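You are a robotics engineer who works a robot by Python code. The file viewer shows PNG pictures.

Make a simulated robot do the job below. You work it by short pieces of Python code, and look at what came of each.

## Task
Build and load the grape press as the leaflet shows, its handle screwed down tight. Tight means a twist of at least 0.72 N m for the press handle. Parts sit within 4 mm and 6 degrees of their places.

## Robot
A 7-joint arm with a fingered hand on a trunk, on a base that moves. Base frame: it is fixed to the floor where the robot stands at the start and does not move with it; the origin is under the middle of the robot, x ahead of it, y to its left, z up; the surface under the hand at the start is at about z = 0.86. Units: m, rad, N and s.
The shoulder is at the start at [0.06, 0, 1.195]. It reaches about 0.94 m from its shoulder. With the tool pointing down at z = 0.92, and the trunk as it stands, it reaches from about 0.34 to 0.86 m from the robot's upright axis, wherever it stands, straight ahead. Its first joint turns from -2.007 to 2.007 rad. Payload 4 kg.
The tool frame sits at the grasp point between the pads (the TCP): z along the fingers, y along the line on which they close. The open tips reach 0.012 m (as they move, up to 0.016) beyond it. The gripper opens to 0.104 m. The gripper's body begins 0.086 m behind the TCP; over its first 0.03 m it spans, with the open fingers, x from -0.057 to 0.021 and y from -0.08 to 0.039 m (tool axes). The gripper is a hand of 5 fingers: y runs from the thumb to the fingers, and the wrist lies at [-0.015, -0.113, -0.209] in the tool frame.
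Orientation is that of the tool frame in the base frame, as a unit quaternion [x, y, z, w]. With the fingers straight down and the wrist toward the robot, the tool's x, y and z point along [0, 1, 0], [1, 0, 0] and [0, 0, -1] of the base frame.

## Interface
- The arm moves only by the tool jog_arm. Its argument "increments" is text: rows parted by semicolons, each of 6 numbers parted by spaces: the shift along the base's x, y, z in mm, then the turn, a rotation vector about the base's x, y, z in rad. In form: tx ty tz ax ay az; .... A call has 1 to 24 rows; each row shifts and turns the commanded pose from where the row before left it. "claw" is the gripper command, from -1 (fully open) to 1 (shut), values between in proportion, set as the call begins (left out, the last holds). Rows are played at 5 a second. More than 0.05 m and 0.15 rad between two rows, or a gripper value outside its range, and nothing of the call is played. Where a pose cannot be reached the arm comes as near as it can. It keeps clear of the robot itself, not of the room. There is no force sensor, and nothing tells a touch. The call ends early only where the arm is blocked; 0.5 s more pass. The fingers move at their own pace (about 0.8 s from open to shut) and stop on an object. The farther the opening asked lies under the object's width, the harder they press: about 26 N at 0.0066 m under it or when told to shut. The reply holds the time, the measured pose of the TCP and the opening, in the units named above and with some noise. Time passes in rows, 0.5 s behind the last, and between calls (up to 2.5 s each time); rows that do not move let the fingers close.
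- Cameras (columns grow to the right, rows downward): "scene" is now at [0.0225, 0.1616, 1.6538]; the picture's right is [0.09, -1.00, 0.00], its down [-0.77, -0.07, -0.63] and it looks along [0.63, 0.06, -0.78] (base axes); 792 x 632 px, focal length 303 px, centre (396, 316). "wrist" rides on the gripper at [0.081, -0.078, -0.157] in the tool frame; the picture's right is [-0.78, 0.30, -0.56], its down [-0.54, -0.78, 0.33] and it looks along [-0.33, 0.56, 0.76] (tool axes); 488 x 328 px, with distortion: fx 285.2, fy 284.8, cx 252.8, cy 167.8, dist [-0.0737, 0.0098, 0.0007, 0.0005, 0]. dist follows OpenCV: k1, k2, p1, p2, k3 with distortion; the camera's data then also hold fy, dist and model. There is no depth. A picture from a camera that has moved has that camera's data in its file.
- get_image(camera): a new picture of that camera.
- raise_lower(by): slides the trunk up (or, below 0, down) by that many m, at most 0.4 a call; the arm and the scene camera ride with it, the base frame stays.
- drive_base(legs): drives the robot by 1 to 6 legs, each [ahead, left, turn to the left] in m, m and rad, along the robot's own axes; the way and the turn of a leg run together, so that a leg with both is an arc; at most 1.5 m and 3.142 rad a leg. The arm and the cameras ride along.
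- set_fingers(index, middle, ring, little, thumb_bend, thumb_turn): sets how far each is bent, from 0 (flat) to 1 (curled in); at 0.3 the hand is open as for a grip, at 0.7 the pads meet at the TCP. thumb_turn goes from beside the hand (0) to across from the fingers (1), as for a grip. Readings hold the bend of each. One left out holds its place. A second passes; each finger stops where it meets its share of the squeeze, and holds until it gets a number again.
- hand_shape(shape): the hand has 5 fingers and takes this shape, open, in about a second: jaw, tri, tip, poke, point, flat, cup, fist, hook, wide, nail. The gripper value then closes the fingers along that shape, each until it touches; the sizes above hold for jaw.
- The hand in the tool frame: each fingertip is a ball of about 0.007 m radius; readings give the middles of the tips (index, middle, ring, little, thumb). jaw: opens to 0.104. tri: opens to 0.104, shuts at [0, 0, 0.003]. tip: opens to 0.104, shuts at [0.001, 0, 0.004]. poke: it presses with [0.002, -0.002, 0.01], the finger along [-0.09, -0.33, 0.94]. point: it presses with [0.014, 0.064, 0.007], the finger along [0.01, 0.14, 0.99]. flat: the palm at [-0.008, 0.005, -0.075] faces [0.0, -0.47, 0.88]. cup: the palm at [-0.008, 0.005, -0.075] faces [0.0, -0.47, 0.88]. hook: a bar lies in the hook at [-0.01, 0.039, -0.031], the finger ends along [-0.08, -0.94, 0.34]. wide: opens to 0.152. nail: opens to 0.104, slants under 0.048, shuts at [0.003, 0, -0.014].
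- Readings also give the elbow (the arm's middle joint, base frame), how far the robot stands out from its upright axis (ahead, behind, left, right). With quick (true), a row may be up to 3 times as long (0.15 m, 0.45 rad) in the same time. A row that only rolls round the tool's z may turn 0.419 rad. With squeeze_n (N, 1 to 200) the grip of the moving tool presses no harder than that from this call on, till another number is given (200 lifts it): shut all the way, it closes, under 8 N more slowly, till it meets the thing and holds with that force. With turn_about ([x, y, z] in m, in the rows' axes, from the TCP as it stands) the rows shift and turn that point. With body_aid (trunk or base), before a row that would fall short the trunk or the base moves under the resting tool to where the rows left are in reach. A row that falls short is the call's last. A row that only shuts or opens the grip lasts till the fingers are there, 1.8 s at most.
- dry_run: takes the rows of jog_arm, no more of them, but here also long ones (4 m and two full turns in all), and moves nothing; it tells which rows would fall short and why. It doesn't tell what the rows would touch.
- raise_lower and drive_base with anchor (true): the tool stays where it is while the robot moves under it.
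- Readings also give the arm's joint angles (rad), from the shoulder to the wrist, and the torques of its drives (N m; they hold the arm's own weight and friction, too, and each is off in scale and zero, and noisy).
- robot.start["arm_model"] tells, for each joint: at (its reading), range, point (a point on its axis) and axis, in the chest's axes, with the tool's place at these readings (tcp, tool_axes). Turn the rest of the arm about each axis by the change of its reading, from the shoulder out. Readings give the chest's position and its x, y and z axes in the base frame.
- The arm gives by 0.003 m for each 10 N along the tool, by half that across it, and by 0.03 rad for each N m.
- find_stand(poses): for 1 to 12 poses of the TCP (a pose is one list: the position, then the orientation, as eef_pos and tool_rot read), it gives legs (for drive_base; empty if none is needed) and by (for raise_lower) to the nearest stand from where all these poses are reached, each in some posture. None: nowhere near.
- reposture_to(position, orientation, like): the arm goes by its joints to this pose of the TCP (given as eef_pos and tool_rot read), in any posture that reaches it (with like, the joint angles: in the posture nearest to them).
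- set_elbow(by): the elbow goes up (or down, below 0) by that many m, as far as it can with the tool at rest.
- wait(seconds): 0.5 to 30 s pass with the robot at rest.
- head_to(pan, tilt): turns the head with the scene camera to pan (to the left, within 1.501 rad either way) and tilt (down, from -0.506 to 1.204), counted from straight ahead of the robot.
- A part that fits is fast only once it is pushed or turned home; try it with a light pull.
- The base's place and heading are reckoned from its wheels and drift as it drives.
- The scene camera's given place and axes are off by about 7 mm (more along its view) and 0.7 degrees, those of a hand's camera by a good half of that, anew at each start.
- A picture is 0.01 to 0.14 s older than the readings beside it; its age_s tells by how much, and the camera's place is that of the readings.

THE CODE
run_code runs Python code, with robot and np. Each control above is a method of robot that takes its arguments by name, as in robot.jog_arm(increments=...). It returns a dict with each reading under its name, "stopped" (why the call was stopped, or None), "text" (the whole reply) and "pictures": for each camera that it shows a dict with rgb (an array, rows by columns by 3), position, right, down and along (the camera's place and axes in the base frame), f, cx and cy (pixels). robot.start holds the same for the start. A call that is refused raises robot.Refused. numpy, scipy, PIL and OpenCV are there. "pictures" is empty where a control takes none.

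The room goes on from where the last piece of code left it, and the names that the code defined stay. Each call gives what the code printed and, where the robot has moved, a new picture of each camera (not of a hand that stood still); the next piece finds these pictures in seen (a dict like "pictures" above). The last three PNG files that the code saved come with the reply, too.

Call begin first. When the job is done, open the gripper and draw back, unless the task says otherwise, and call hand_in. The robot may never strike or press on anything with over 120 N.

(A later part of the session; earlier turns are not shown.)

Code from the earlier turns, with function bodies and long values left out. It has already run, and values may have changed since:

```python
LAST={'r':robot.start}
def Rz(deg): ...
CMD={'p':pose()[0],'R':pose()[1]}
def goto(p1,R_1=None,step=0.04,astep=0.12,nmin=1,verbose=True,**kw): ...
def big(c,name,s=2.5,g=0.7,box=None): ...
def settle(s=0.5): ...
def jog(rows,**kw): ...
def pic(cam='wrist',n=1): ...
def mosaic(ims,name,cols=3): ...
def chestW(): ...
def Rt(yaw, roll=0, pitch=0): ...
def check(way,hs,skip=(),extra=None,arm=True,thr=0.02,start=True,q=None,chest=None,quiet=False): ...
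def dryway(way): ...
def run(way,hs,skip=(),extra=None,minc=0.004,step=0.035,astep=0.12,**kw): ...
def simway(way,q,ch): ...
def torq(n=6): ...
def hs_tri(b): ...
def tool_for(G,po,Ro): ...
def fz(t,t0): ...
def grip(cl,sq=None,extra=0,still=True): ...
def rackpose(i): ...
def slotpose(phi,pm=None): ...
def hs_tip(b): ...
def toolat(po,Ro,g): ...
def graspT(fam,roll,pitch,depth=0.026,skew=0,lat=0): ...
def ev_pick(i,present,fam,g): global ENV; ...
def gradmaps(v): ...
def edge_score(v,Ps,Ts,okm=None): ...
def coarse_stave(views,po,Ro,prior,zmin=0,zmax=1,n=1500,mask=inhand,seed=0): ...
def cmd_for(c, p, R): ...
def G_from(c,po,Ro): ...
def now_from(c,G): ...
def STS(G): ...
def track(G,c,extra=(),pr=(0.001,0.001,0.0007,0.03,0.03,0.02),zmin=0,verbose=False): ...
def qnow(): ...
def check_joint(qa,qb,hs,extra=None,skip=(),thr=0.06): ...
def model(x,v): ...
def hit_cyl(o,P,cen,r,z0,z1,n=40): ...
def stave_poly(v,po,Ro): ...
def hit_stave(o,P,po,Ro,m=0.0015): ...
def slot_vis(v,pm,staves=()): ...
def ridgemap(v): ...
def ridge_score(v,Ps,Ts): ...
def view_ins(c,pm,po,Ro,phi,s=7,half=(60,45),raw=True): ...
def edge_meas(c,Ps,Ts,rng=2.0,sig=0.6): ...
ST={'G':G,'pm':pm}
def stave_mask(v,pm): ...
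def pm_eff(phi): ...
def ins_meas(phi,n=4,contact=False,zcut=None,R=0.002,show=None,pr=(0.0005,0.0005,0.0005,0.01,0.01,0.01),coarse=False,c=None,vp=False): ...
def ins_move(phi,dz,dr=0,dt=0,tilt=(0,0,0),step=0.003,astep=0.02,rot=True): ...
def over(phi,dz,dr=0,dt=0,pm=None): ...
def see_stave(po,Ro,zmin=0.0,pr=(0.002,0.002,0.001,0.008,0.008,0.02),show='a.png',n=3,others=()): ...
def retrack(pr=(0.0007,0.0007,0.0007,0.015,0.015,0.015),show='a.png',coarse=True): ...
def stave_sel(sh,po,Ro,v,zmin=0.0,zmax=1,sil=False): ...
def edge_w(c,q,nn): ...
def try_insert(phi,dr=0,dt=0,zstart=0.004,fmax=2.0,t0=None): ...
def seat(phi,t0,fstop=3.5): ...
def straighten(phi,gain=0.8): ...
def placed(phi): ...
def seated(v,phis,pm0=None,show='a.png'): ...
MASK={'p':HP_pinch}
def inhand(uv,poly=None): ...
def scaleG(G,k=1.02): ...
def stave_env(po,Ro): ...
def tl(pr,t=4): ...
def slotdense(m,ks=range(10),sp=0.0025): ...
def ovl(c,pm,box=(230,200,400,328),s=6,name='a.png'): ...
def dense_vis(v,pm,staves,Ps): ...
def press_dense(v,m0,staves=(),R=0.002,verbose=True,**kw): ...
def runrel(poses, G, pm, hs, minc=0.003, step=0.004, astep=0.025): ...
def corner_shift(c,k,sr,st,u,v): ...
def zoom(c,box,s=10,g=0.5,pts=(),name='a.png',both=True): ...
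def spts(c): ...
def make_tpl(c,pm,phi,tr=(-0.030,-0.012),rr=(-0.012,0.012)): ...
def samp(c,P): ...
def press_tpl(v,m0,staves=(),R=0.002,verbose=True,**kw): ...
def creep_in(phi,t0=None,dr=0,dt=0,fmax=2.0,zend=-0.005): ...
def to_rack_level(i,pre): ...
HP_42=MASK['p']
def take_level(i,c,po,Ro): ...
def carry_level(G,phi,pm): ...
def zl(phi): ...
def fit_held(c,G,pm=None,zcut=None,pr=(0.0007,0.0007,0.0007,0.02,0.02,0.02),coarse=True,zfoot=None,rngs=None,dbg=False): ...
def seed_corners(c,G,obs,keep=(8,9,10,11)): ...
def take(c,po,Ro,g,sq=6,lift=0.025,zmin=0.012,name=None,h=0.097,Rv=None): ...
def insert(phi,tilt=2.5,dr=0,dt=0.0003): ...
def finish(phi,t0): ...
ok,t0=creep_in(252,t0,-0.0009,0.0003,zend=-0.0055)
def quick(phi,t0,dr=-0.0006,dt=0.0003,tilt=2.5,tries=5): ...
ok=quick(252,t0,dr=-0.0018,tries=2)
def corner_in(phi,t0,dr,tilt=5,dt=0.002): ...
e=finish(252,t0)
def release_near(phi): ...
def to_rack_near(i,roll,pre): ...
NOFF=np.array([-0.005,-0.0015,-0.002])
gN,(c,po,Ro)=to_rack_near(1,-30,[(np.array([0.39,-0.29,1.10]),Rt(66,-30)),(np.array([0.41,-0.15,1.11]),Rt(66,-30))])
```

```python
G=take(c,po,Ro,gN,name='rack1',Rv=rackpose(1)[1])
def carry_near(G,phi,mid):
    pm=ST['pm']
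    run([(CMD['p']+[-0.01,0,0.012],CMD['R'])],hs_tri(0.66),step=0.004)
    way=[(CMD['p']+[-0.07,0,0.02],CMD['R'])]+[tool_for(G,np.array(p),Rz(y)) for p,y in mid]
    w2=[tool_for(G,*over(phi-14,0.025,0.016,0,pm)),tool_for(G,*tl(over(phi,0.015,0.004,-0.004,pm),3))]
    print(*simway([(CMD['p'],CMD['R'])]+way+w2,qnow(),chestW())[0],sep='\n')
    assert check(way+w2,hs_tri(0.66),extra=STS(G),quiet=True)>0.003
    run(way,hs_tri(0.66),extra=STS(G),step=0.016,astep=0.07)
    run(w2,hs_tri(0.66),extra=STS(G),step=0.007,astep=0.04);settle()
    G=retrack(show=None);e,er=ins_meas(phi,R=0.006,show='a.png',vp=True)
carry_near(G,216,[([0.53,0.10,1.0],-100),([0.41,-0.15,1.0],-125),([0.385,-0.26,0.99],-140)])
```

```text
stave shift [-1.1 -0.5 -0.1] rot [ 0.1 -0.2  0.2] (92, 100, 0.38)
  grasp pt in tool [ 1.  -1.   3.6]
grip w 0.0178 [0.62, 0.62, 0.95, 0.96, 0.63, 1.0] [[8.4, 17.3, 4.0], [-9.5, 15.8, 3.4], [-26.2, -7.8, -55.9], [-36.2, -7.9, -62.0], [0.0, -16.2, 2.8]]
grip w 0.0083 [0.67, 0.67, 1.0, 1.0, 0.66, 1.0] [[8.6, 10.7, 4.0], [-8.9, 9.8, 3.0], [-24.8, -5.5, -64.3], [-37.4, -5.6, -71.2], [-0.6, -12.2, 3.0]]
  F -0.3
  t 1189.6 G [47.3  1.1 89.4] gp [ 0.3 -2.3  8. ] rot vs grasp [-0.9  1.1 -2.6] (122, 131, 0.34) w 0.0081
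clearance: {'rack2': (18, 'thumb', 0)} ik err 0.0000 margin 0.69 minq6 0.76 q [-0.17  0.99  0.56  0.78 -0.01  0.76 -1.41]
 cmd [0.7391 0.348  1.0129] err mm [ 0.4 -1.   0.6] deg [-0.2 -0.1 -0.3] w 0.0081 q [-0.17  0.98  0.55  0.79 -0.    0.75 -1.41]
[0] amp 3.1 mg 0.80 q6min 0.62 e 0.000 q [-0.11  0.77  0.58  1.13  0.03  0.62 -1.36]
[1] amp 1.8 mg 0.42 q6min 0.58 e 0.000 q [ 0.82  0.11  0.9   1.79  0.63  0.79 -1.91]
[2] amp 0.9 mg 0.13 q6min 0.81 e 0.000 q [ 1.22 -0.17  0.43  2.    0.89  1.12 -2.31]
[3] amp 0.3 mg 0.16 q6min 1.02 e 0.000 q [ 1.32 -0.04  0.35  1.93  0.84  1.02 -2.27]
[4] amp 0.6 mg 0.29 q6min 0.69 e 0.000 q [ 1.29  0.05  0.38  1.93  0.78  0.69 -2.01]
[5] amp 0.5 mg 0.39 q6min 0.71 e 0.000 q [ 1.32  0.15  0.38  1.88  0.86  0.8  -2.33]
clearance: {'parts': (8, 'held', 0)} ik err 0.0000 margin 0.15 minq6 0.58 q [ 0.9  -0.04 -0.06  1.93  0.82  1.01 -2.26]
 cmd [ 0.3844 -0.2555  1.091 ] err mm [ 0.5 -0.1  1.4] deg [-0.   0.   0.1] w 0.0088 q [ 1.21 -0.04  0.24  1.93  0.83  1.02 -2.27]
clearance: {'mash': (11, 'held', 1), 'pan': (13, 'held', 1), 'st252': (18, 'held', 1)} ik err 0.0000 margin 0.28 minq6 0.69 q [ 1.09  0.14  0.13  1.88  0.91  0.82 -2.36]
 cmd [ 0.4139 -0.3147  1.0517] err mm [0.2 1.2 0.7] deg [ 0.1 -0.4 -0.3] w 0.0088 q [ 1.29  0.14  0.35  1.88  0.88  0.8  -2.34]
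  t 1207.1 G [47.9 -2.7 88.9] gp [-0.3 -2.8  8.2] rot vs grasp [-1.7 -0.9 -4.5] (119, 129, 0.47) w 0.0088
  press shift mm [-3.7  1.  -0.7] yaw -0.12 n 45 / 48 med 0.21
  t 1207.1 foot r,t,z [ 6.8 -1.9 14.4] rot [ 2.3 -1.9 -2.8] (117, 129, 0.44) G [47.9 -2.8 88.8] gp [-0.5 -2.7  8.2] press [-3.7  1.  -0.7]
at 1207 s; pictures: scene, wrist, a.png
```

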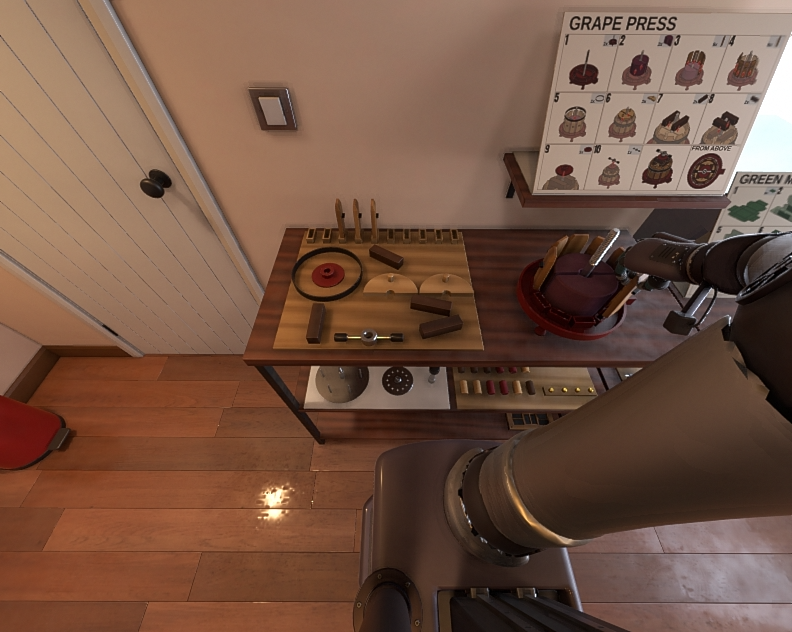

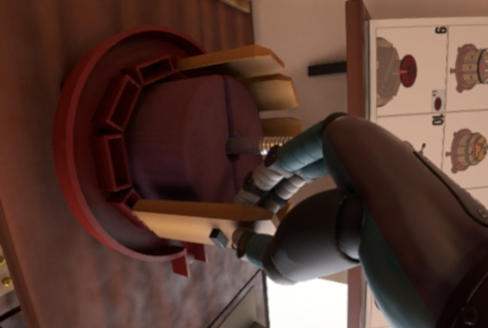

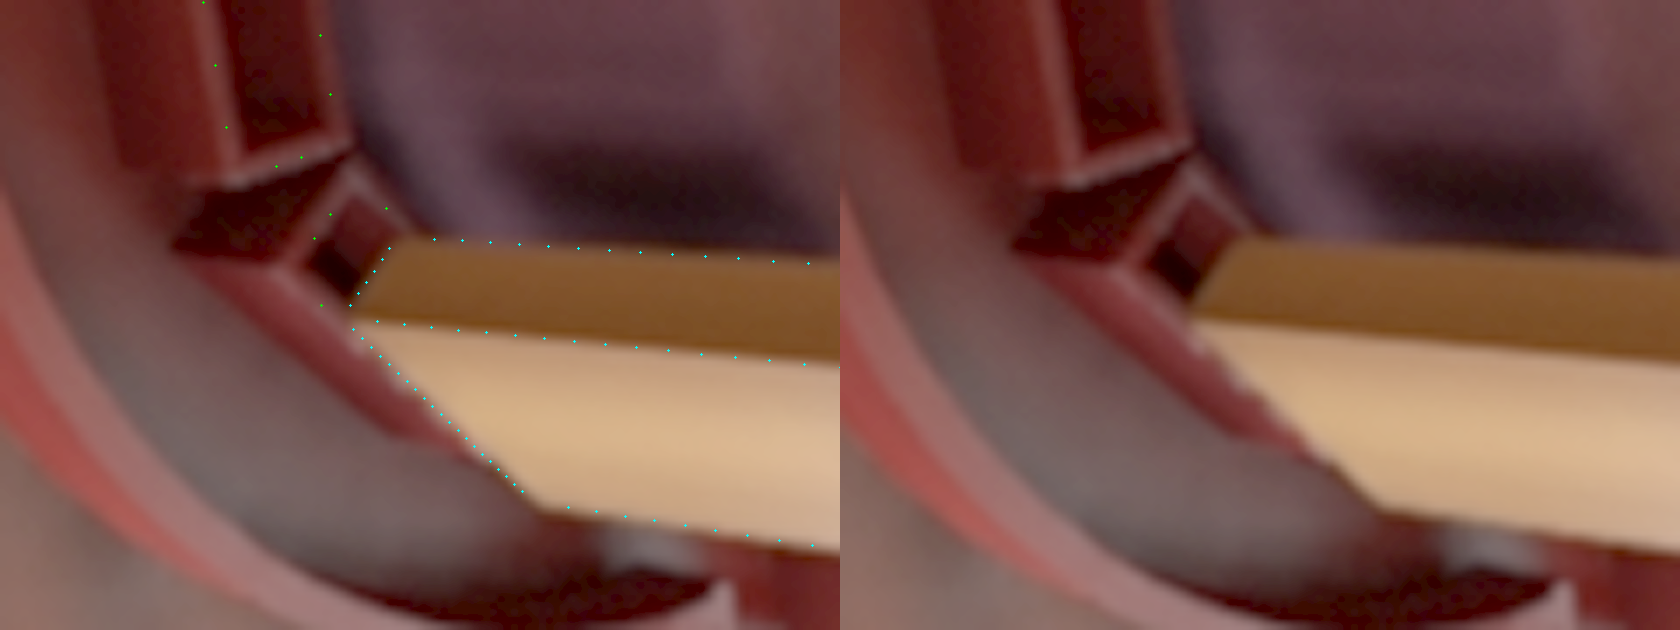

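```python
def do_slot(phi,drs=(-0.0019,-0.0011,-0.0026)):
    ins_move(phi,0.008,drs[0],0.0015,tilt=(5,0,0),step=0.002,astep=0.012);jog([np.r_[0,0,-0.5,0,0,0]]);t0=torq(3)
    for dr in drs:
        (e,er),z,f=corner_in(phi,t0,dr,dt=0.0015)
        Rs=slotpose(phi)[1];k=0
        while -0.0048<e[2]<0.0003 and f>1.0 and k<4 and e[1]>0:   # corner is in, far end on the end wall: walk back
            jog([np.r_[0,0,0.8,0,0,0],np.r_[Rs.apply([0,-1.0,0]),0,0,0],np.r_[0,0,-0.8,0,0,0],np.r_[0,0,-0.8,0,0,0]]);f=fz(torq(1),t0);print('  walk F %.1f'%f);k+=1
            while f<1.0 and z>-0.0075:
                jog([np.r_[0,0,-0.9,0,0,0]]);z-=0.0009;f=fz(torq(1),t0)
            e,er=ins_meas(phi,n=3,zcut=ST['pm'][2]+0.004)
        mosaic(view_ins(ST['c'],ST['pm'],ST['po'],ST['Ro'],phi,s=10,half=(40,32)),'a.png',2)
        if e[2]<-0.004 and f<1.5: return finish(phi,t0),t0
        jog([np.r_[0,0,1.5,0,0,0]]*3)
    return None,t0
e,t0=do_slot(216)
```

```text
t 1210.8 foot r,t,z [-1.5  3.   7.8] rot [ 4.9 -0.4  0.3] (122, 130, 0.49) G [48.2 -2.8 88.8] gp [-0.5 -2.7  8.4] press [-3.2  1.  -0.7]
  t 1212.0 foot r,t,z [-1.8  1.3  4. ] rot [ 5.1 -0.1 -0.4] (125, 130, 0.5) G [48.2 -2.8 88.9] gp [-0.6 -2.7  8.6] press [-3.7  1.2 -0.3]
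  contact at cmd z -6.2 F 0.2
  t 1221.5 foot r,t,z [-1.  -0.3 -6.1] rot [ 4.1  0.2 -0.5] (93, 100, 0.47) G [49.5 -2.  88.3] gp [-0.5 -2.6  8.6] press [-5.1  0.6 -0.9]
descent (mm,F,dz): [(1.5, -0.0, np.float64(2.3)), (3.0, -0.2, np.float64(2.2)), (4.5, 0.1, np.float64(1.8)), (6.0, -0.2, np.float64(2.2)), (7.5, -0.5, np.float64(1.4)), (9.0, -0.5, np.float64(2.2)), (10.5, 0.4, np.float64(0.9)), (12.0, -0.3, np.float64(1.8)), (13.5, 0.1, np.float64(3.2)), (15.0, 1.5, np.float64(2.5)), (16.5, 3.0, np.float64(3.5)), (18.0, 4.4, np.float64(4.5))]
  t 1228.5 foot r,t,z [ -1.8  -0.7 -22.6] rot [ 0.2 -0.3 -0.2] (80, 89, 0.51) G [49.4 -2.5 87.4] gp [-1.5 -2.6  8.4] press [-4.6  0.6  0.2]
at 1229 s; pictures: scene, wrist, a.png
```

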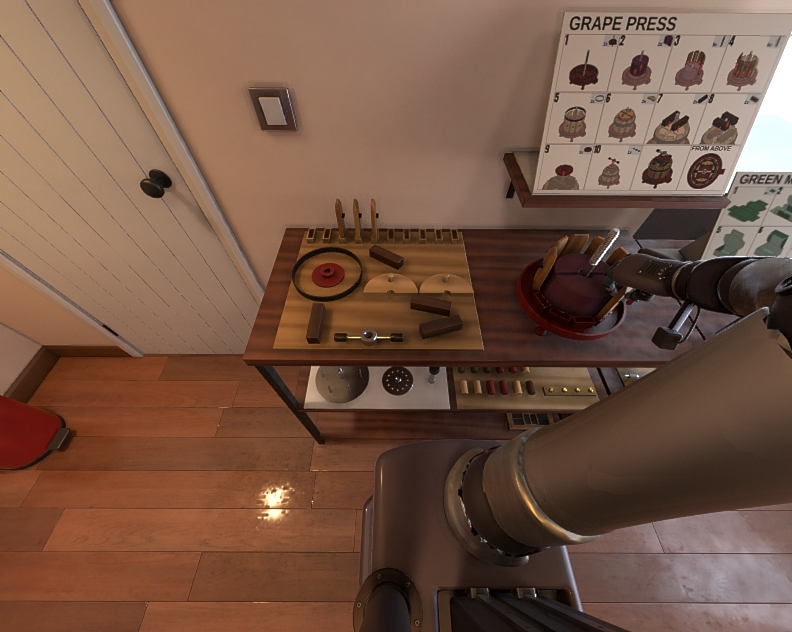

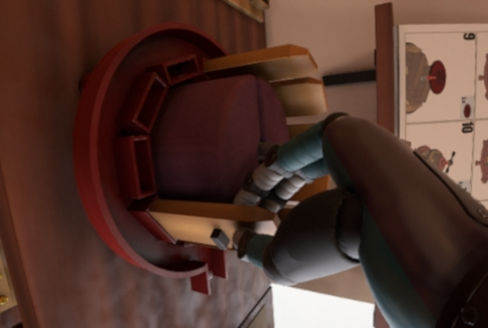

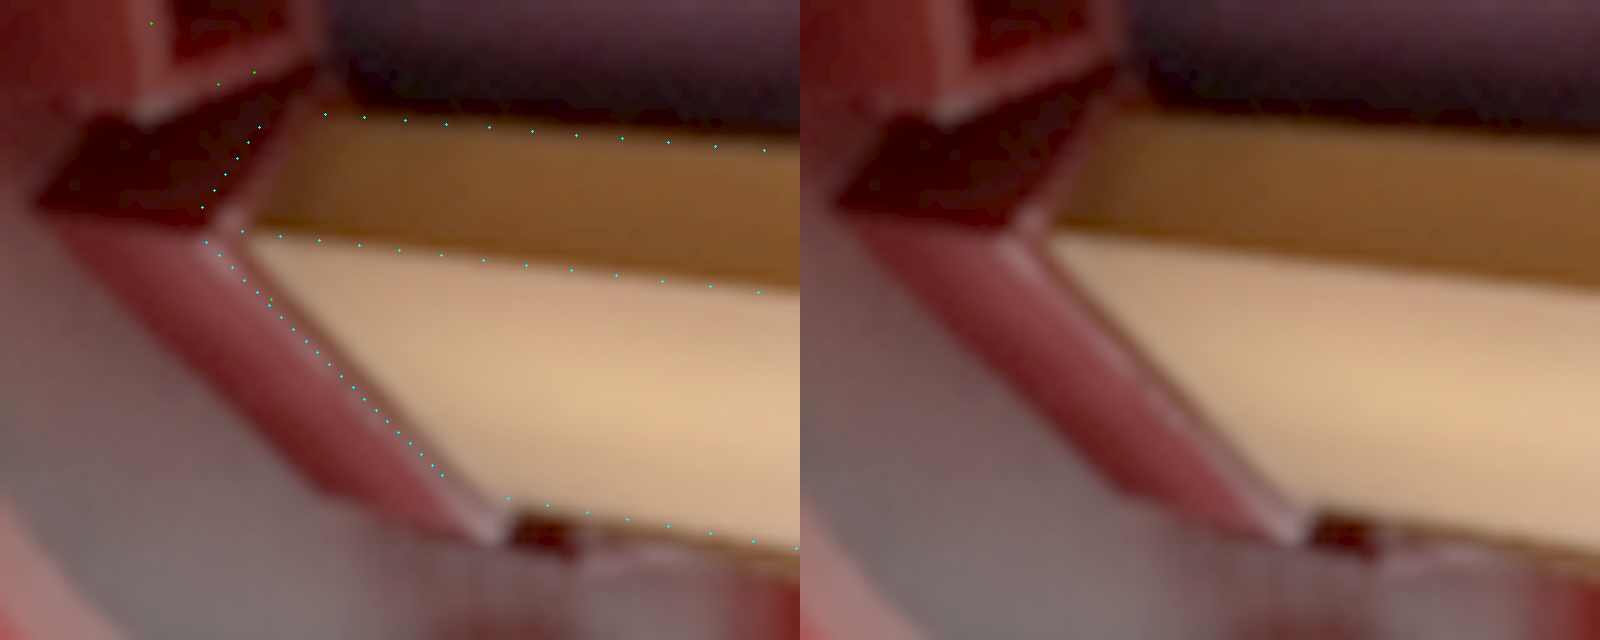

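```python
release_near(216)
gN,(c,po,Ro)=to_rack_near(2,-22,[(np.array([0.385,-0.25,1.10]),Rt(42,-30)),(np.array([0.41,-0.15,1.11]),Rt(55,-30))])
for roll in(-22,):
    g=graspT(180,roll,0,0.021)
    w=[(CMD['p'],CMD['R']),toolat(np.array([0.53,0.10,1.0]),Rz(-100),g),toolat(np.array([0.42,-0.13,1.0]),Rz(-135),g),toolat(np.array([0.395,-0.21,0.99]),Rz(-170),g),toolat(*over(166,0.025,0.016),g),toolat(*tl(over(180,0.01),5),g),toolat(*over(180,-0.021),g)]
    print(*simway(w,qnow(),chestW())[0],sep='\n')
```

```text
grip w 0.0246 [0.61, 0.61, 0.95, 0.96, 0.6, 1.0] [[7.4, 19.0, 3.8], [-9.3, 18.7, 3.4], [-25.6, -7.2, -56.0], [-36.0, -7.9, -62.3], [0.1, -19.7, 3.8]]
[0] amp 0.7 mg 0.26 q6min 0.97 e 0.000 q [ 1.3  -0.05  0.33  1.93  0.87  1.04 -2.26]
[1] amp 0.3 mg 0.15 q6min 1.05 e 0.000 q [ 1.21 -0.16  0.41  1.99  0.91  1.11 -2.27]
[2] amp 1.1 mg 0.14 q6min 0.74 e 0.000 q [ 0.8   0.14  0.91  1.74  0.54  0.74 -1.7 ]
[3] amp 2.6 mg 0.50 q6min 0.70 e 0.000 q [-0.07  0.93  0.66  0.74 -0.04  1.   -1.34]
clearance: {} ik err 0.0000 margin 0.16 minq6 0.74 q [-0.13  0.9   0.46  0.74  0.16  1.   -1.42]
 cmd [0.7121 0.3004 1.0572] err mm [-0.4  1.4  2.5] deg [ 0.  -0.1 -0.4] w 0.0303 q [-0.06  0.92  0.68  0.77 -0.05  0.98 -1.33]
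clearance: {} ik err 0.0000 margin 0.47 minq6 0.99 q [-0.13  1.09  0.66  0.51 -0.08  1.07 -1.38]
 cmd [0.7521 0.3004 1.0272] err mm [1.  1.2 1.1] deg [ 0.2 -0.  -0.5] w 0.0303 q [-0.12  1.08  0.66  0.53 -0.07  1.05 -1.38]
  stave shift [ 1.3 -0.2  0.9] rot [ 0.4  0.8 -0.7] (112, 116, 0.44)
[0] amp 3.8 mg 0.54 q6min 0.79 e 0.000 q [ 0.88  0.23  1.01  1.7   0.46  0.86 -1.68]
[1] amp 1.1 mg 0.12 q6min 0.87 e 0.000 q [ 1.35 -0.19  0.64  1.98  0.87  1.06 -1.97]
[2] amp 0.4 mg 0.05 q6min 0.75 e 0.000 q [ 1.52 -0.27  0.7   2.05  0.76  0.75 -1.5 ]
[3] amp 1.8 mg 0.05 q6min 0.49 e 0.000 q [ 1.88 -0.26  1.13  2.05  0.44  0.49 -0.86]
[4] amp 0.7 mg 0.10 q6min 0.37 e 0.000 q [ 1.77 -0.08  1.06  2.06  0.44  0.37 -1.18]
[5] amp 0.7 mg 0.17 q6min 0.33 e 0.000 q [ 1.77  0.1   1.09  2.06  0.24  0.33 -1.03]
at 1247 s; pictures: scene, wrist, b.png, a.png
```

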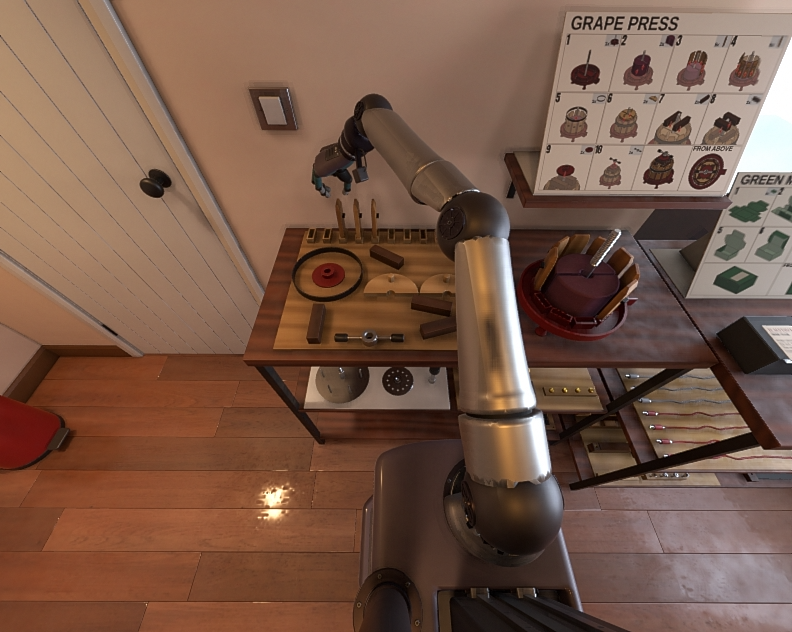

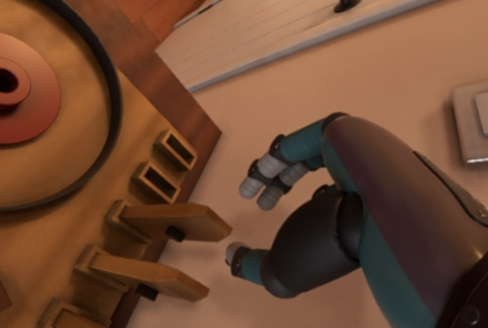

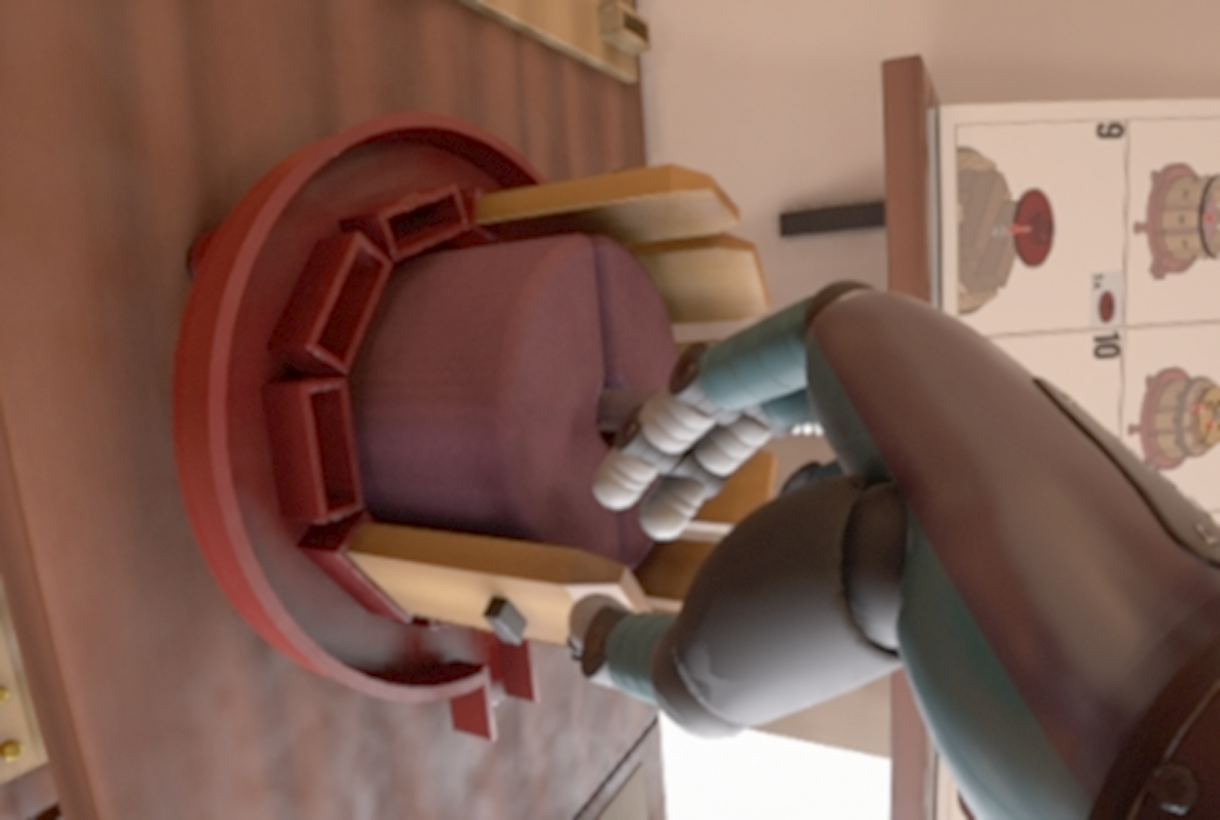

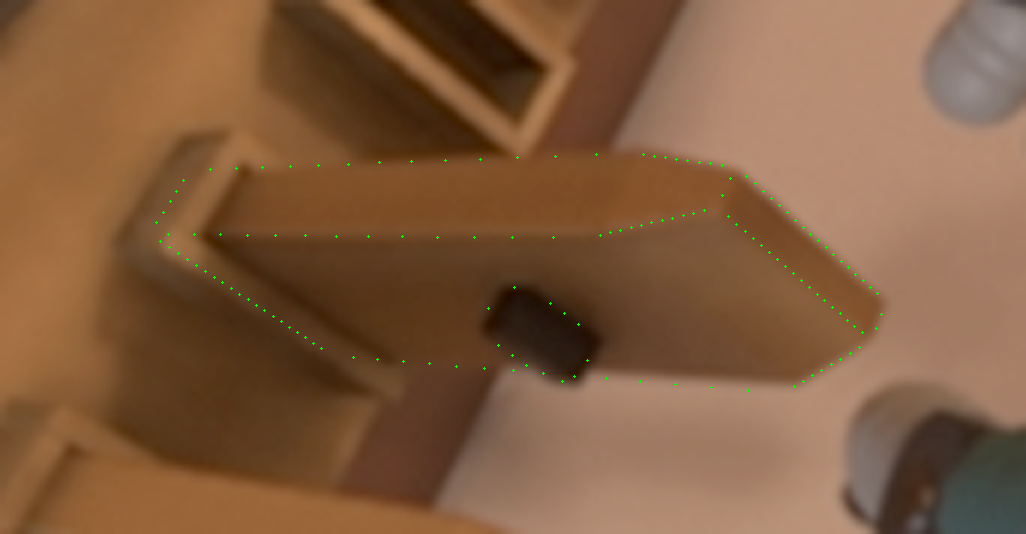

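```python
import inspect
G=take(c,po,Ro,gN,name='rack2',Rv=rackpose(2)[1])
print(LAST['r']['elbow'] if 'elbow' in LAST['r'] else LAST['r'].keys())
```

```text
stave shift [-0.7 -0.1 -0.4] rot [ 0.1 -0.1  0.4] (82, 101, 0.39)
  grasp pt in tool [ 1.5 -0.6  5.5]
grip w 0.0193 [0.61, 0.62, 0.95, 0.96, 0.62, 1.0] [[8.1, 17.8, 5.2], [-7.6, 18.3, 3.1], [-25.9, -6.5, -55.4], [-36.0, -7.9, -62.3], [0.4, -17.8, 3.4]]
grip w 0.0081 [0.67, 0.67, 1.0, 1.0, 0.68, 1.0] [[8.3, 12.4, 3.1], [-8.6, 11.4, 4.0], [-23.5, -8.6, -61.3], [-36.1, -7.6, -68.3], [0.0, -11.5, 2.7]]
  F -0.3
  t 1259.9 G [36.4  0.6 94.9] gp [-0.1 -1.7  8.3] rot vs grasp [-1.3  0.8 -3. ] (112, 128, 0.38) w 0.007
[0.4643, 0.2296, 1.2107]
at 1260 s; pictures: scene, wrist, a.png
```

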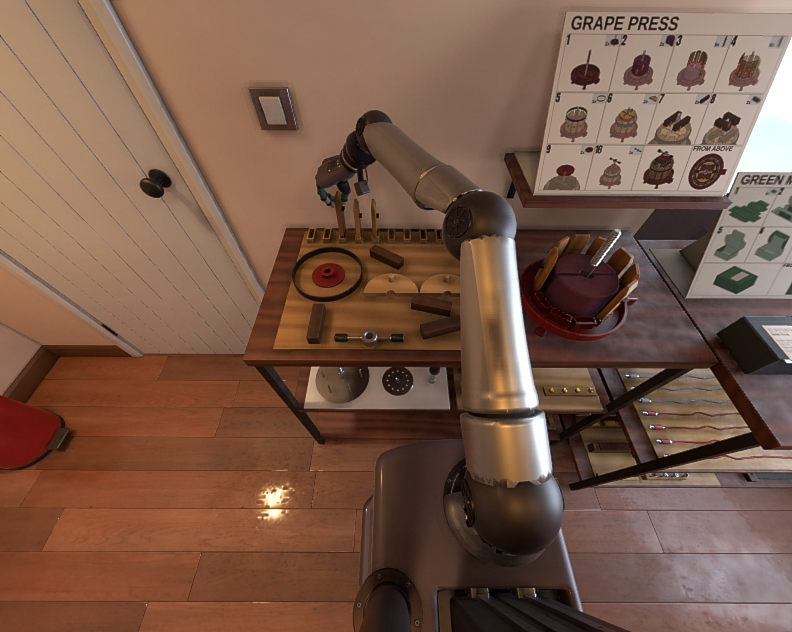

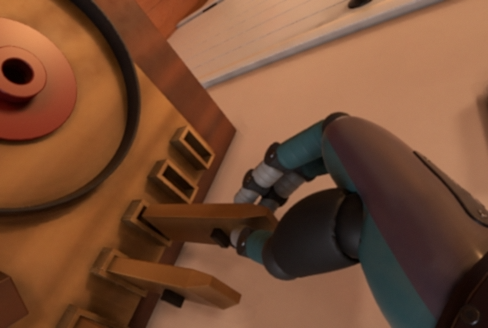

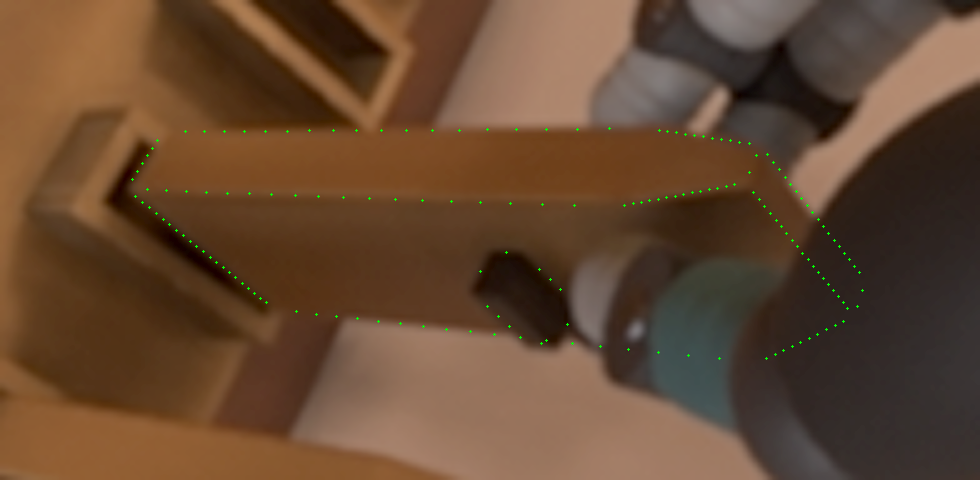

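```python
pm=ST['pm'];phi=180
def ways(G,phi,mid):
    p1=CMD['p']+[-0.01,0,0.012]
    way=[(p1+[-0.07,0,0.02],CMD['R'])]+[tool_for(G,np.array(p),Rz(y)) for p,y in mid]
    w2=[tool_for(G,*over(phi-14,0.025,0.016,0,pm)),tool_for(G,*tl(over(phi,0.015,0.004,-0.004,pm),3))]
    return way+w2
for mid in ([([0.53,0.10,1.0],-100),([0.42,-0.13,1.0],-135),([0.395,-0.21,0.99],-170)],
            [([0.55,0.10,0.97],-120),([0.44,-0.08,0.965],-160),([0.39,-0.18,0.965],-190)],
            [([0.55,0.10,0.97],-160),([0.44,-0.08,0.965],-190),([0.39,-0.18,0.965],-200)]):
    w=ways(G,180,mid);print(*simway([(CMD['p'],CMD['R'])]+w,qnow(),chestW())[0],sep='\n');check(w,hs_tri(0.66),extra=STS(G));print(dryway(w))
print(chestW(), robot.start['arm_model'])
```

```text
[0] amp 3.6 mg 0.65 q6min 0.81 e 0.000 q [ 0.03  0.81  0.71  1.06 -0.02  0.81 -1.34]
[1] amp 1.8 mg 0.54 q6min 0.76 e 0.000 q [ 0.87  0.23  1.01  1.69  0.45  0.89 -1.71]
[2] amp 1.1 mg 0.12 q6min 0.89 e 0.000 q [ 1.34 -0.19  0.63  1.97  0.85  1.07 -2.  ]
[3] amp 0.4 mg 0.06 q6min 0.77 e 0.000 q [ 1.5  -0.26  0.7   2.03  0.74  0.77 -1.53]
[4] amp 1.6 mg 0.06 q6min 0.52 e 0.000 q [ 1.84 -0.25  1.09  2.04  0.42  0.52 -0.9 ]
[5] amp 0.9 mg 0.11 q6min 0.46 e 0.000 q [ 1.69 -0.1   0.95  2.04  0.5   0.46 -1.28]
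clearance: {'parts': (1, 'held', 0), 'mash': (12, 'held', 5), 'pan': (14, 'held', 5), 'rack3': (18, 'thumb', 0), 'st216': (18, 'held', 5), 'table': (20, 'held', 0)} ik err 0.0000 margin 0.12 minq6 0.44 q [ 0.91 -0.06  0.22  2.04  0.33  0.44 -1.13]
every row is in reach
[0] amp 3.6 mg 0.65 q6min 0.81 e 0.000 q [ 0.03  0.81  0.71  1.06 -0.02  0.81 -1.34]
[1] amp 1.6 mg 0.50 q6min 0.60 e 0.000 q [ 0.59  0.19  0.77  1.77  0.32  0.6  -1.32]
[2] amp 0.7 mg 0.07 q6min 0.56 e 0.000 q [ 0.88 -0.24  0.55  2.12  0.5   0.56 -1.17]
[3] amp 0.7 mg 0.01 q6min 0.53 e 0.001 q [ 1.24 -0.3   0.68  2.14  0.24  0.53 -0.69]
[4] amp 0.7 mg 0.04 q6min 0.48 e 0.000 q [ 1.38 -0.13  0.73  2.04  0.08  0.48 -0.61]
[5] amp 1.0 mg 0.20 q6min 0.44 e 0.000 q [ 1.27 -0.06  0.56  2.04  0.39  0.44 -1.18]
clearance: {'parts': (1, 'held', 0), 'mash': (12, 'held', 5), 'pan': (14, 'held', 5), 'rack3': (18, 'thumb', 0), 'st216': (18, 'held', 5), 'table': (20, 'held', 0)} ik err 0.0000 margin 0.06 minq6 0.43 q [ 0.79 -0.05  0.1   2.04  0.31  0.43 -1.11]
every row is in reach
[0] amp 3.6 mg 0.65 q6min 0.81 e 0.000 q [ 0.03  0.81  0.71  1.06 -0.02  0.81 -1.34]
[1] amp 1.4 mg 0.47 q6min 0.50 e 0.000 q [-0.29  0.15  0.03  1.76 -0.49  0.61  0.1 ]
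[2] amp 0.7 mg 0.18 q6min 0.61 e 0.000 q [-0.15 -0.13 -0.13  2.06 -0.67  0.71  0.4 ]
[3] amp 0.5 mg 0.11 q6min 0.66 e 0.000 q [-0.03 -0.21 -0.31  2.11 -0.65  0.66  0.27]
[4] amp 1.5 mg 0.12 q6min 0.50 e 0.000 q [-0.06 -0.12 -0.6   2.04 -0.33  0.5  -0.26]
[5] amp 1.7 mg 0.20 q6min 0.42 e 0.000 q [-0.21 -0.08 -0.86  2.04  0.11  0.42 -0.94]
clearance: {'parts': (1, 'held', 0), 'mash': (12, 'held', 5), 'pan': (14, 'held', 5), 'rack3': (18, 'thumb', 0), 'st216': (18, 'held', 5), 'table': (20, 'held', 0)} ik err 0.0000 margin 0.11 minq6 0.42 q [ 0.01 -0.07 -0.65  2.04  0.17  0.42 -1.  ]
every row is in reach
[0.0025 0.0036 1.0438] {'at': [-0.13369, 0.06196, -0.19478, 1.95791, 0.10001, 0.47979, -0.13003], 'range': [[-1.95477, 1.95477], [-0.31416, 2.70526], [-2.56563, 2.56563], [0.03491, 2.6529], [-2.86234, 2.86234], [-2.00713, 2.00713], [-3.00197, 3.00197]], 'point': [[0.059, -0.0007, -0.0998], [0.0589, -0.0007, 0.0002], [0.0653, 0.0001, 0.105], [0.0801, 0.0019, 0.3495], [0.1809, -0.0047, 0.3011], [0.3951, -0.0189, 0.1982], [0.4372, -0.0188, 0.1423]], 'axis': [[0.0009, 0.0006, -1.0], [-0.1333, 0.9911, 0.0005], [0.0605, 0.0076, 0.9981], [0.0606, 0.9981, -0.0113], [0.8998, -0.0595, -0.4323], [0.1034, 0.9915, 0.0788], [0.6025, 0.0006, -0.7981]], 'slides': [False, False, False, False, False, False, False], 'tcp': [0.5087, -0.0037, -0.0109], 'tool_axes': [[-0.0001, 1.0, 0.0007], [1.0, 0.0001, 0.0008], [0.0008, 0.0007, -1.0]]}
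at 1260 s; pictures: scene, wrist
```

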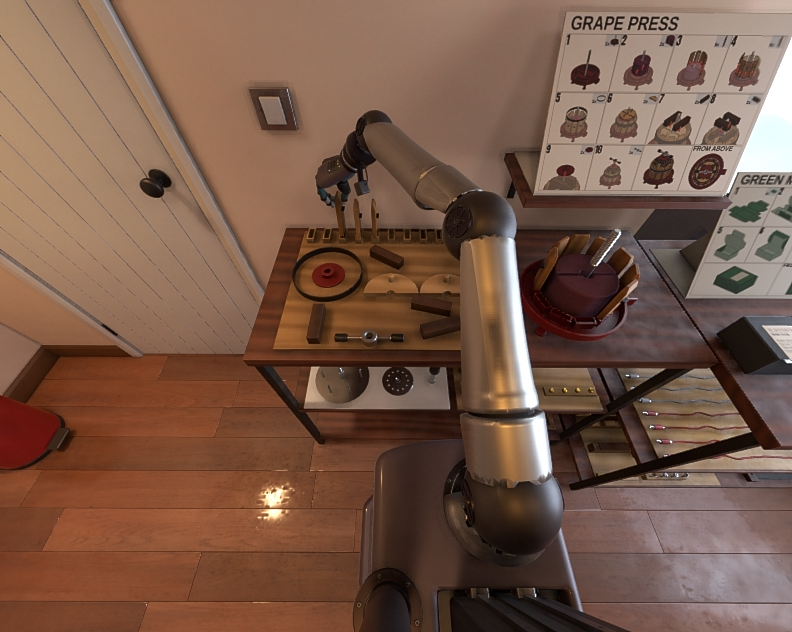

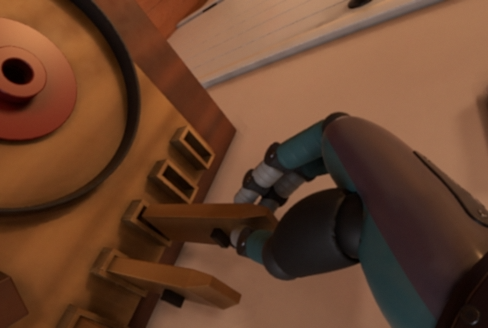

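```python
carry_near(G,180,[([0.56,0.09,0.975],-155),([0.455,-0.085,0.975],-185),([0.405,-0.18,0.97],-197)])
```

```text
clearance: {'rack3': (18, 'thumb', 0)} ik err 0.0000 margin 0.57 minq6 0.98 q [-0.08  1.04  0.67  0.66 -0.07  0.98 -1.39]
 cmd [0.7396 0.299  1.0126] err mm [0.4 0.5 1.2] deg [ 0.  -0.1 -0.4] w 0.007 q [-0.08  1.03  0.66  0.68 -0.06  0.96 -1.38]
[0] amp 3.5 mg 0.70 q6min 0.81 e 0.000 q [ 0.03  0.81  0.71  1.06 -0.02  0.81 -1.34]
[1] amp 1.4 mg 0.47 q6min 0.51 e 0.000 q [-0.15  0.15  0.12  1.74 -0.37  0.57 -0.12]
[2] amp 0.6 mg 0.20 q6min 0.57 e 0.000 q [-0.01 -0.12 -0.05  2.02 -0.54  0.65  0.19]
[3] amp 0.4 mg 0.15 q6min 0.62 e 0.000 q [ 0.11 -0.17 -0.19  2.08 -0.54  0.62  0.14]
[4] amp 1.4 mg 0.15 q6min 0.49 e 0.000 q [ 0.12 -0.11 -0.43  2.04 -0.28  0.49 -0.31]
[5] amp 1.2 mg 0.21 q6min 0.42 e 0.000 q [ 0.02 -0.07 -0.64  2.04  0.18  0.42 -1.  ]
clearance: {'parts': (7, 'held', 0)} ik err 0.0000 margin 0.15 minq6 0.51 q [ 0.17 -0.17 -0.14  2.08 -0.52  0.62  0.12]
 cmd [ 0.4077 -0.1772  1.0716] err mm [1.4 1.9 1.8] deg [-0.1  0.1  0.1] w 0.0066 q [ 0.11 -0.17 -0.19  2.07 -0.54  0.63  0.14]
clearance: {'mash': (12, 'held', 1), 'pan': (14, 'held', 1), 'st216': (18, 'held', 1)} ik err 0.0000 margin 0.15 minq6 0.42 q [ 0.09 -0.06 -0.57  2.04  0.19  0.42 -1.01]
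 cmd [ 0.4047 -0.2615  1.0531] err mm [-0.2 -0.3  1. ] deg [-0.1  0.1 -0.4] w 0.0083 q [ 0.04 -0.07 -0.62  2.04  0.16  0.42 -0.98]
  t 1275.5 G [36.4  1.4 94.5] gp [-0.9 -1.9  8.3] rot vs grasp [-1.8  1.3 -4.9] (108, 127, 0.46) w 0.0083
  press shift mm [-1.4  2.2  0.3] yaw -0.04 n 32 / 34 med 0.21
  t 1275.5 foot r,t,z [ 5.4 -1.6 15.9] rot [ 2.4  0.5 -2.9] (108, 124, 0.47) G [36.5  1.4 94.5] gp [-1.  -2.   8.4] press [-1.4  2.2  0.3]
at 1275 s; pictures: scene, wrist, a.png
```

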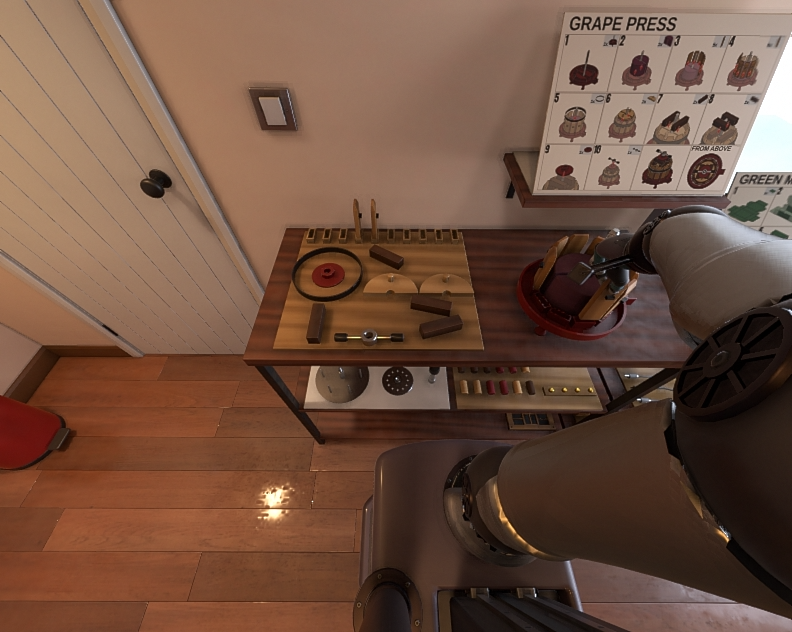

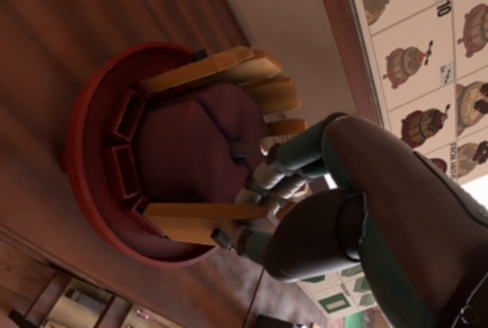

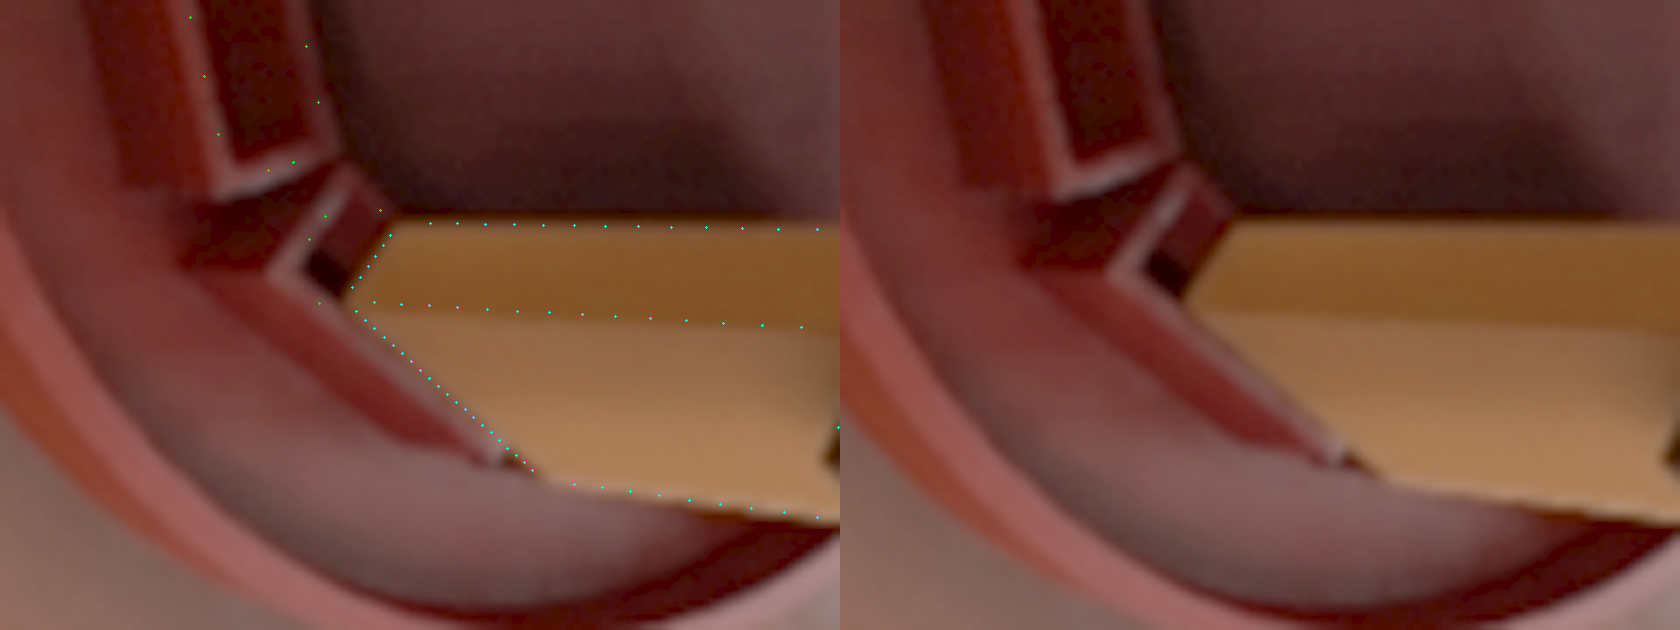

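```python
e,t0=do_slot(180);print(e)
```

```text
t 1279.0 foot r,t,z [-2.7  2.   6.5] rot [ 5.3 -0.1  2. ] (111, 124, 0.41) G [36.2  1.1 94.9] gp [-1.  -2.   8.6] press [-0.7  2.3 -0.5]
  t 1280.0 foot r,t,z [-1.   2.5  4. ] rot [ 5.2 -0.3  0.4] (111, 124, 0.42) G [36.1  1.3 95. ] gp [-1.  -1.9  8.7] press [-2.2  2.2 -0.5]
  t 1280.6 foot r,t,z [-1.9  0.4  4.7] rot [ 4.8 -0.  -0.1] (111, 124, 0.43) G [36.2  1.2 95. ] gp [-1.  -1.9  8.7] press [-1.1  2.7 -0.6]
  contact at cmd z 1.7 F 2.6
  t 1282.1 foot r,t,z [-2.8 -0.3  2.6] rot [ 4.7  0.3 -0.3] (95, 109, 0.5) G [36.   1.7 94.7] gp [-1.2 -1.8  8.4] press [-1.8  3.8 -0.8]
  t 1283.1 foot r,t,z [-2.3  0.1  5.2] rot [ 4.7  0.1 -0.3] (111, 124, 0.42) G [36.2  1.2 94.9] gp [-1.  -1.9  8.6] press [-1.2  2.7 -0.5]
  t 1284.0 foot r,t,z [-1.1  1.8  4.1] rot [5.1 0.2 0.1] (109, 124, 0.43) G [36.2  1.4 94.9] gp [-0.9 -1.9  8.7] press [-1.3  3.5 -0.9]
  contact at cmd z 1.1 F 3.1
  t 1285.7 foot r,t,z [-2.1  1.2  3.3] rot [ 5.3  0.9 -0.4] (102, 114, 0.51) G [35.8  2.3 94.5] gp [-1.1 -2.   8.1] press [-0.2  3.1 -0.5]
  t 1286.8 foot r,t,z [-0.1  2.   5.5] rot [ 5.3 -0.3 -0.8] (112, 124, 0.44) G [36.1  0.3 94.5] gp [-0.8 -2.2  8.1] press [-1.2  3.6 -0.7]
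  t 1287.5 foot r,t,z [-2.6  1.8  3.8] rot [ 5.4 -0.4 -0.2] (113, 124, 0.48) G [36.1  0.2 94.5] gp [-0.7 -2.2  8.1] press [-1.6  1.7 -0.7]
  contact at cmd z 0.8 F 3.5
  t 1289.7 foot r,t,z [-2.1  1.   3.3] rot [ 5.1 -0.2  0. ] (102, 112, 0.48) G [36.2  0.2 93.9] gp [-1.1 -2.3  7.7] press [-1.   2.7 -0.8]
None
at 1291 s; pictures: scene, wrist, a.png
```

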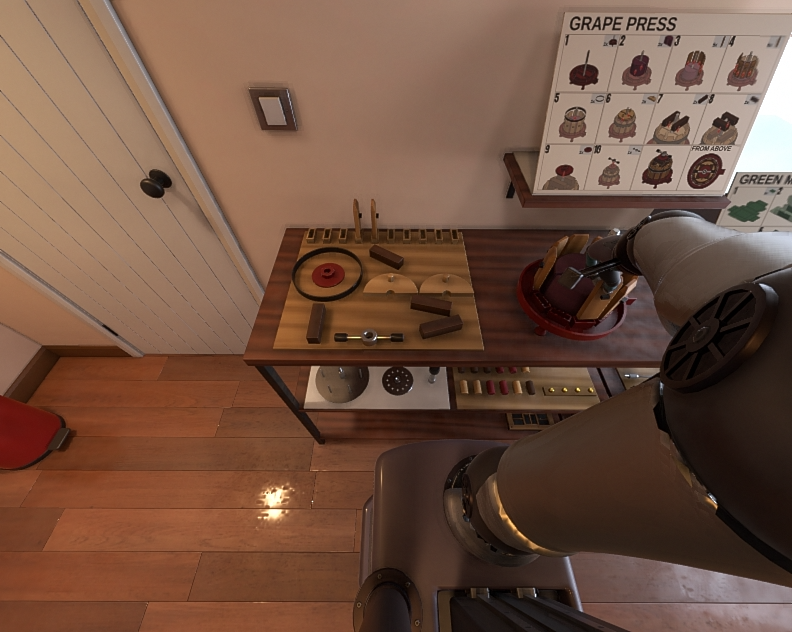

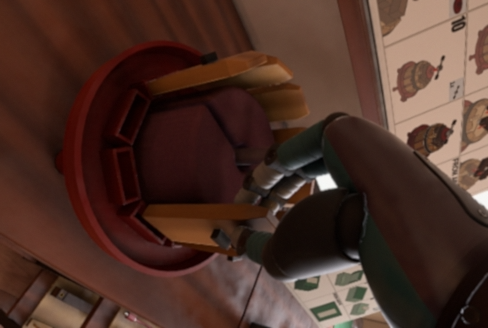

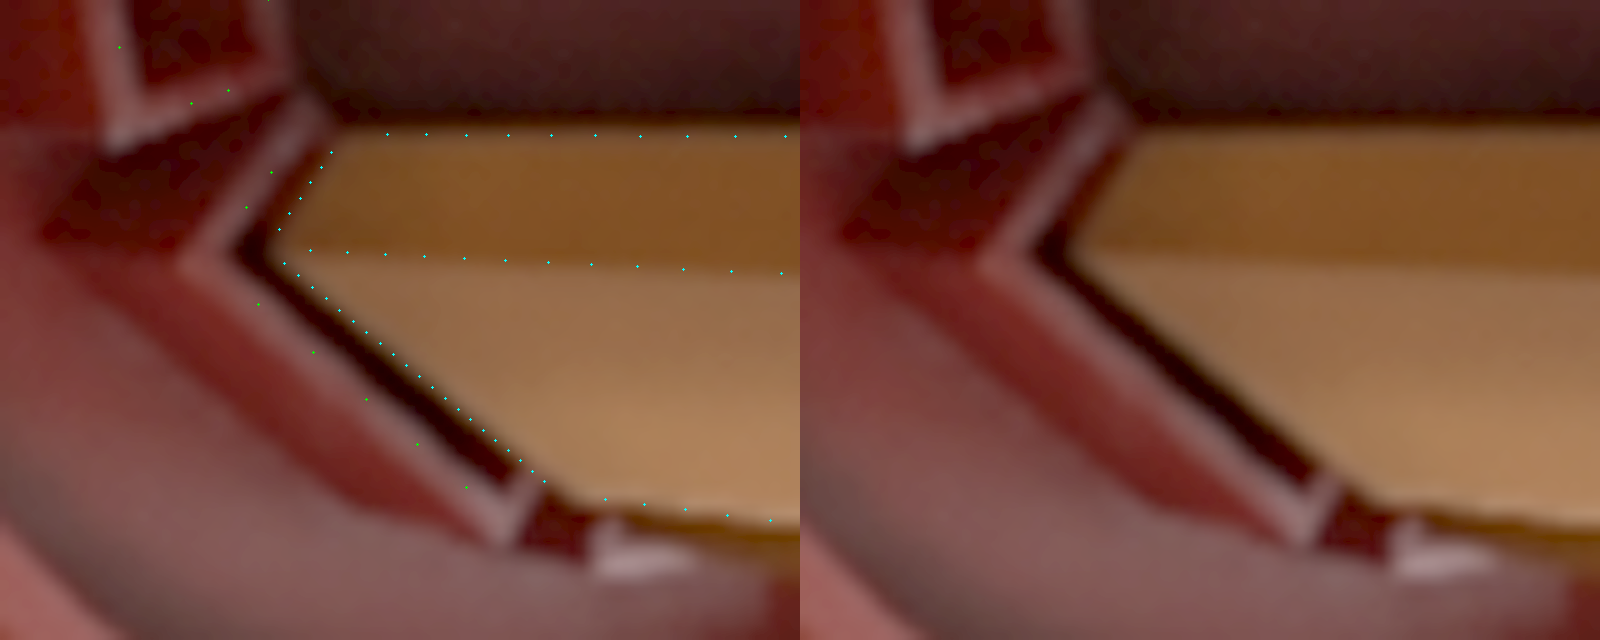

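```python
e,t0=do_slot(180,drs=(-0.0004,));print(e)
```

```text
t 1293.3 foot r,t,z [-1.3  0.5  5.6] rot [4.7 0.  0.2] (112, 123, 0.47) G [36.3 -0.1 94.3] gp [-0.8 -2.3  8. ] press [-2.6  3.2 -0.7]
  t 1294.0 foot r,t,z [-0.8  1.3  3.8] rot [ 4.9 -0.   0.2] (111, 124, 0.44) G [36.2 -0.  94.4] gp [-0.8 -2.2  8. ] press [-1.6  2.9 -1. ]
  contact at cmd z -1.0 F 1.9
  t 1297.8 foot r,t,z [ 0.1  0.4 -1.4] rot [ 4.3 -0.5  0.7] (86, 97, 0.46) G [37.2 -0.7 94.1] gp [-0.7 -2.2  8.1] press [-3.   2.5 -0.3]
  walk F 2.2
  t 1299.3 foot r,t,z [ 0.9 -0.7 -1.7] rot [ 4.2 -0.9  0.9] (88, 100, 0.46) G [37.5 -1.4 94.1] gp [-0.7 -2.1  8.2] press [-1.9  2.5  0.8]
None
at 1300 s; pictures: scene, wrist, a.png
```

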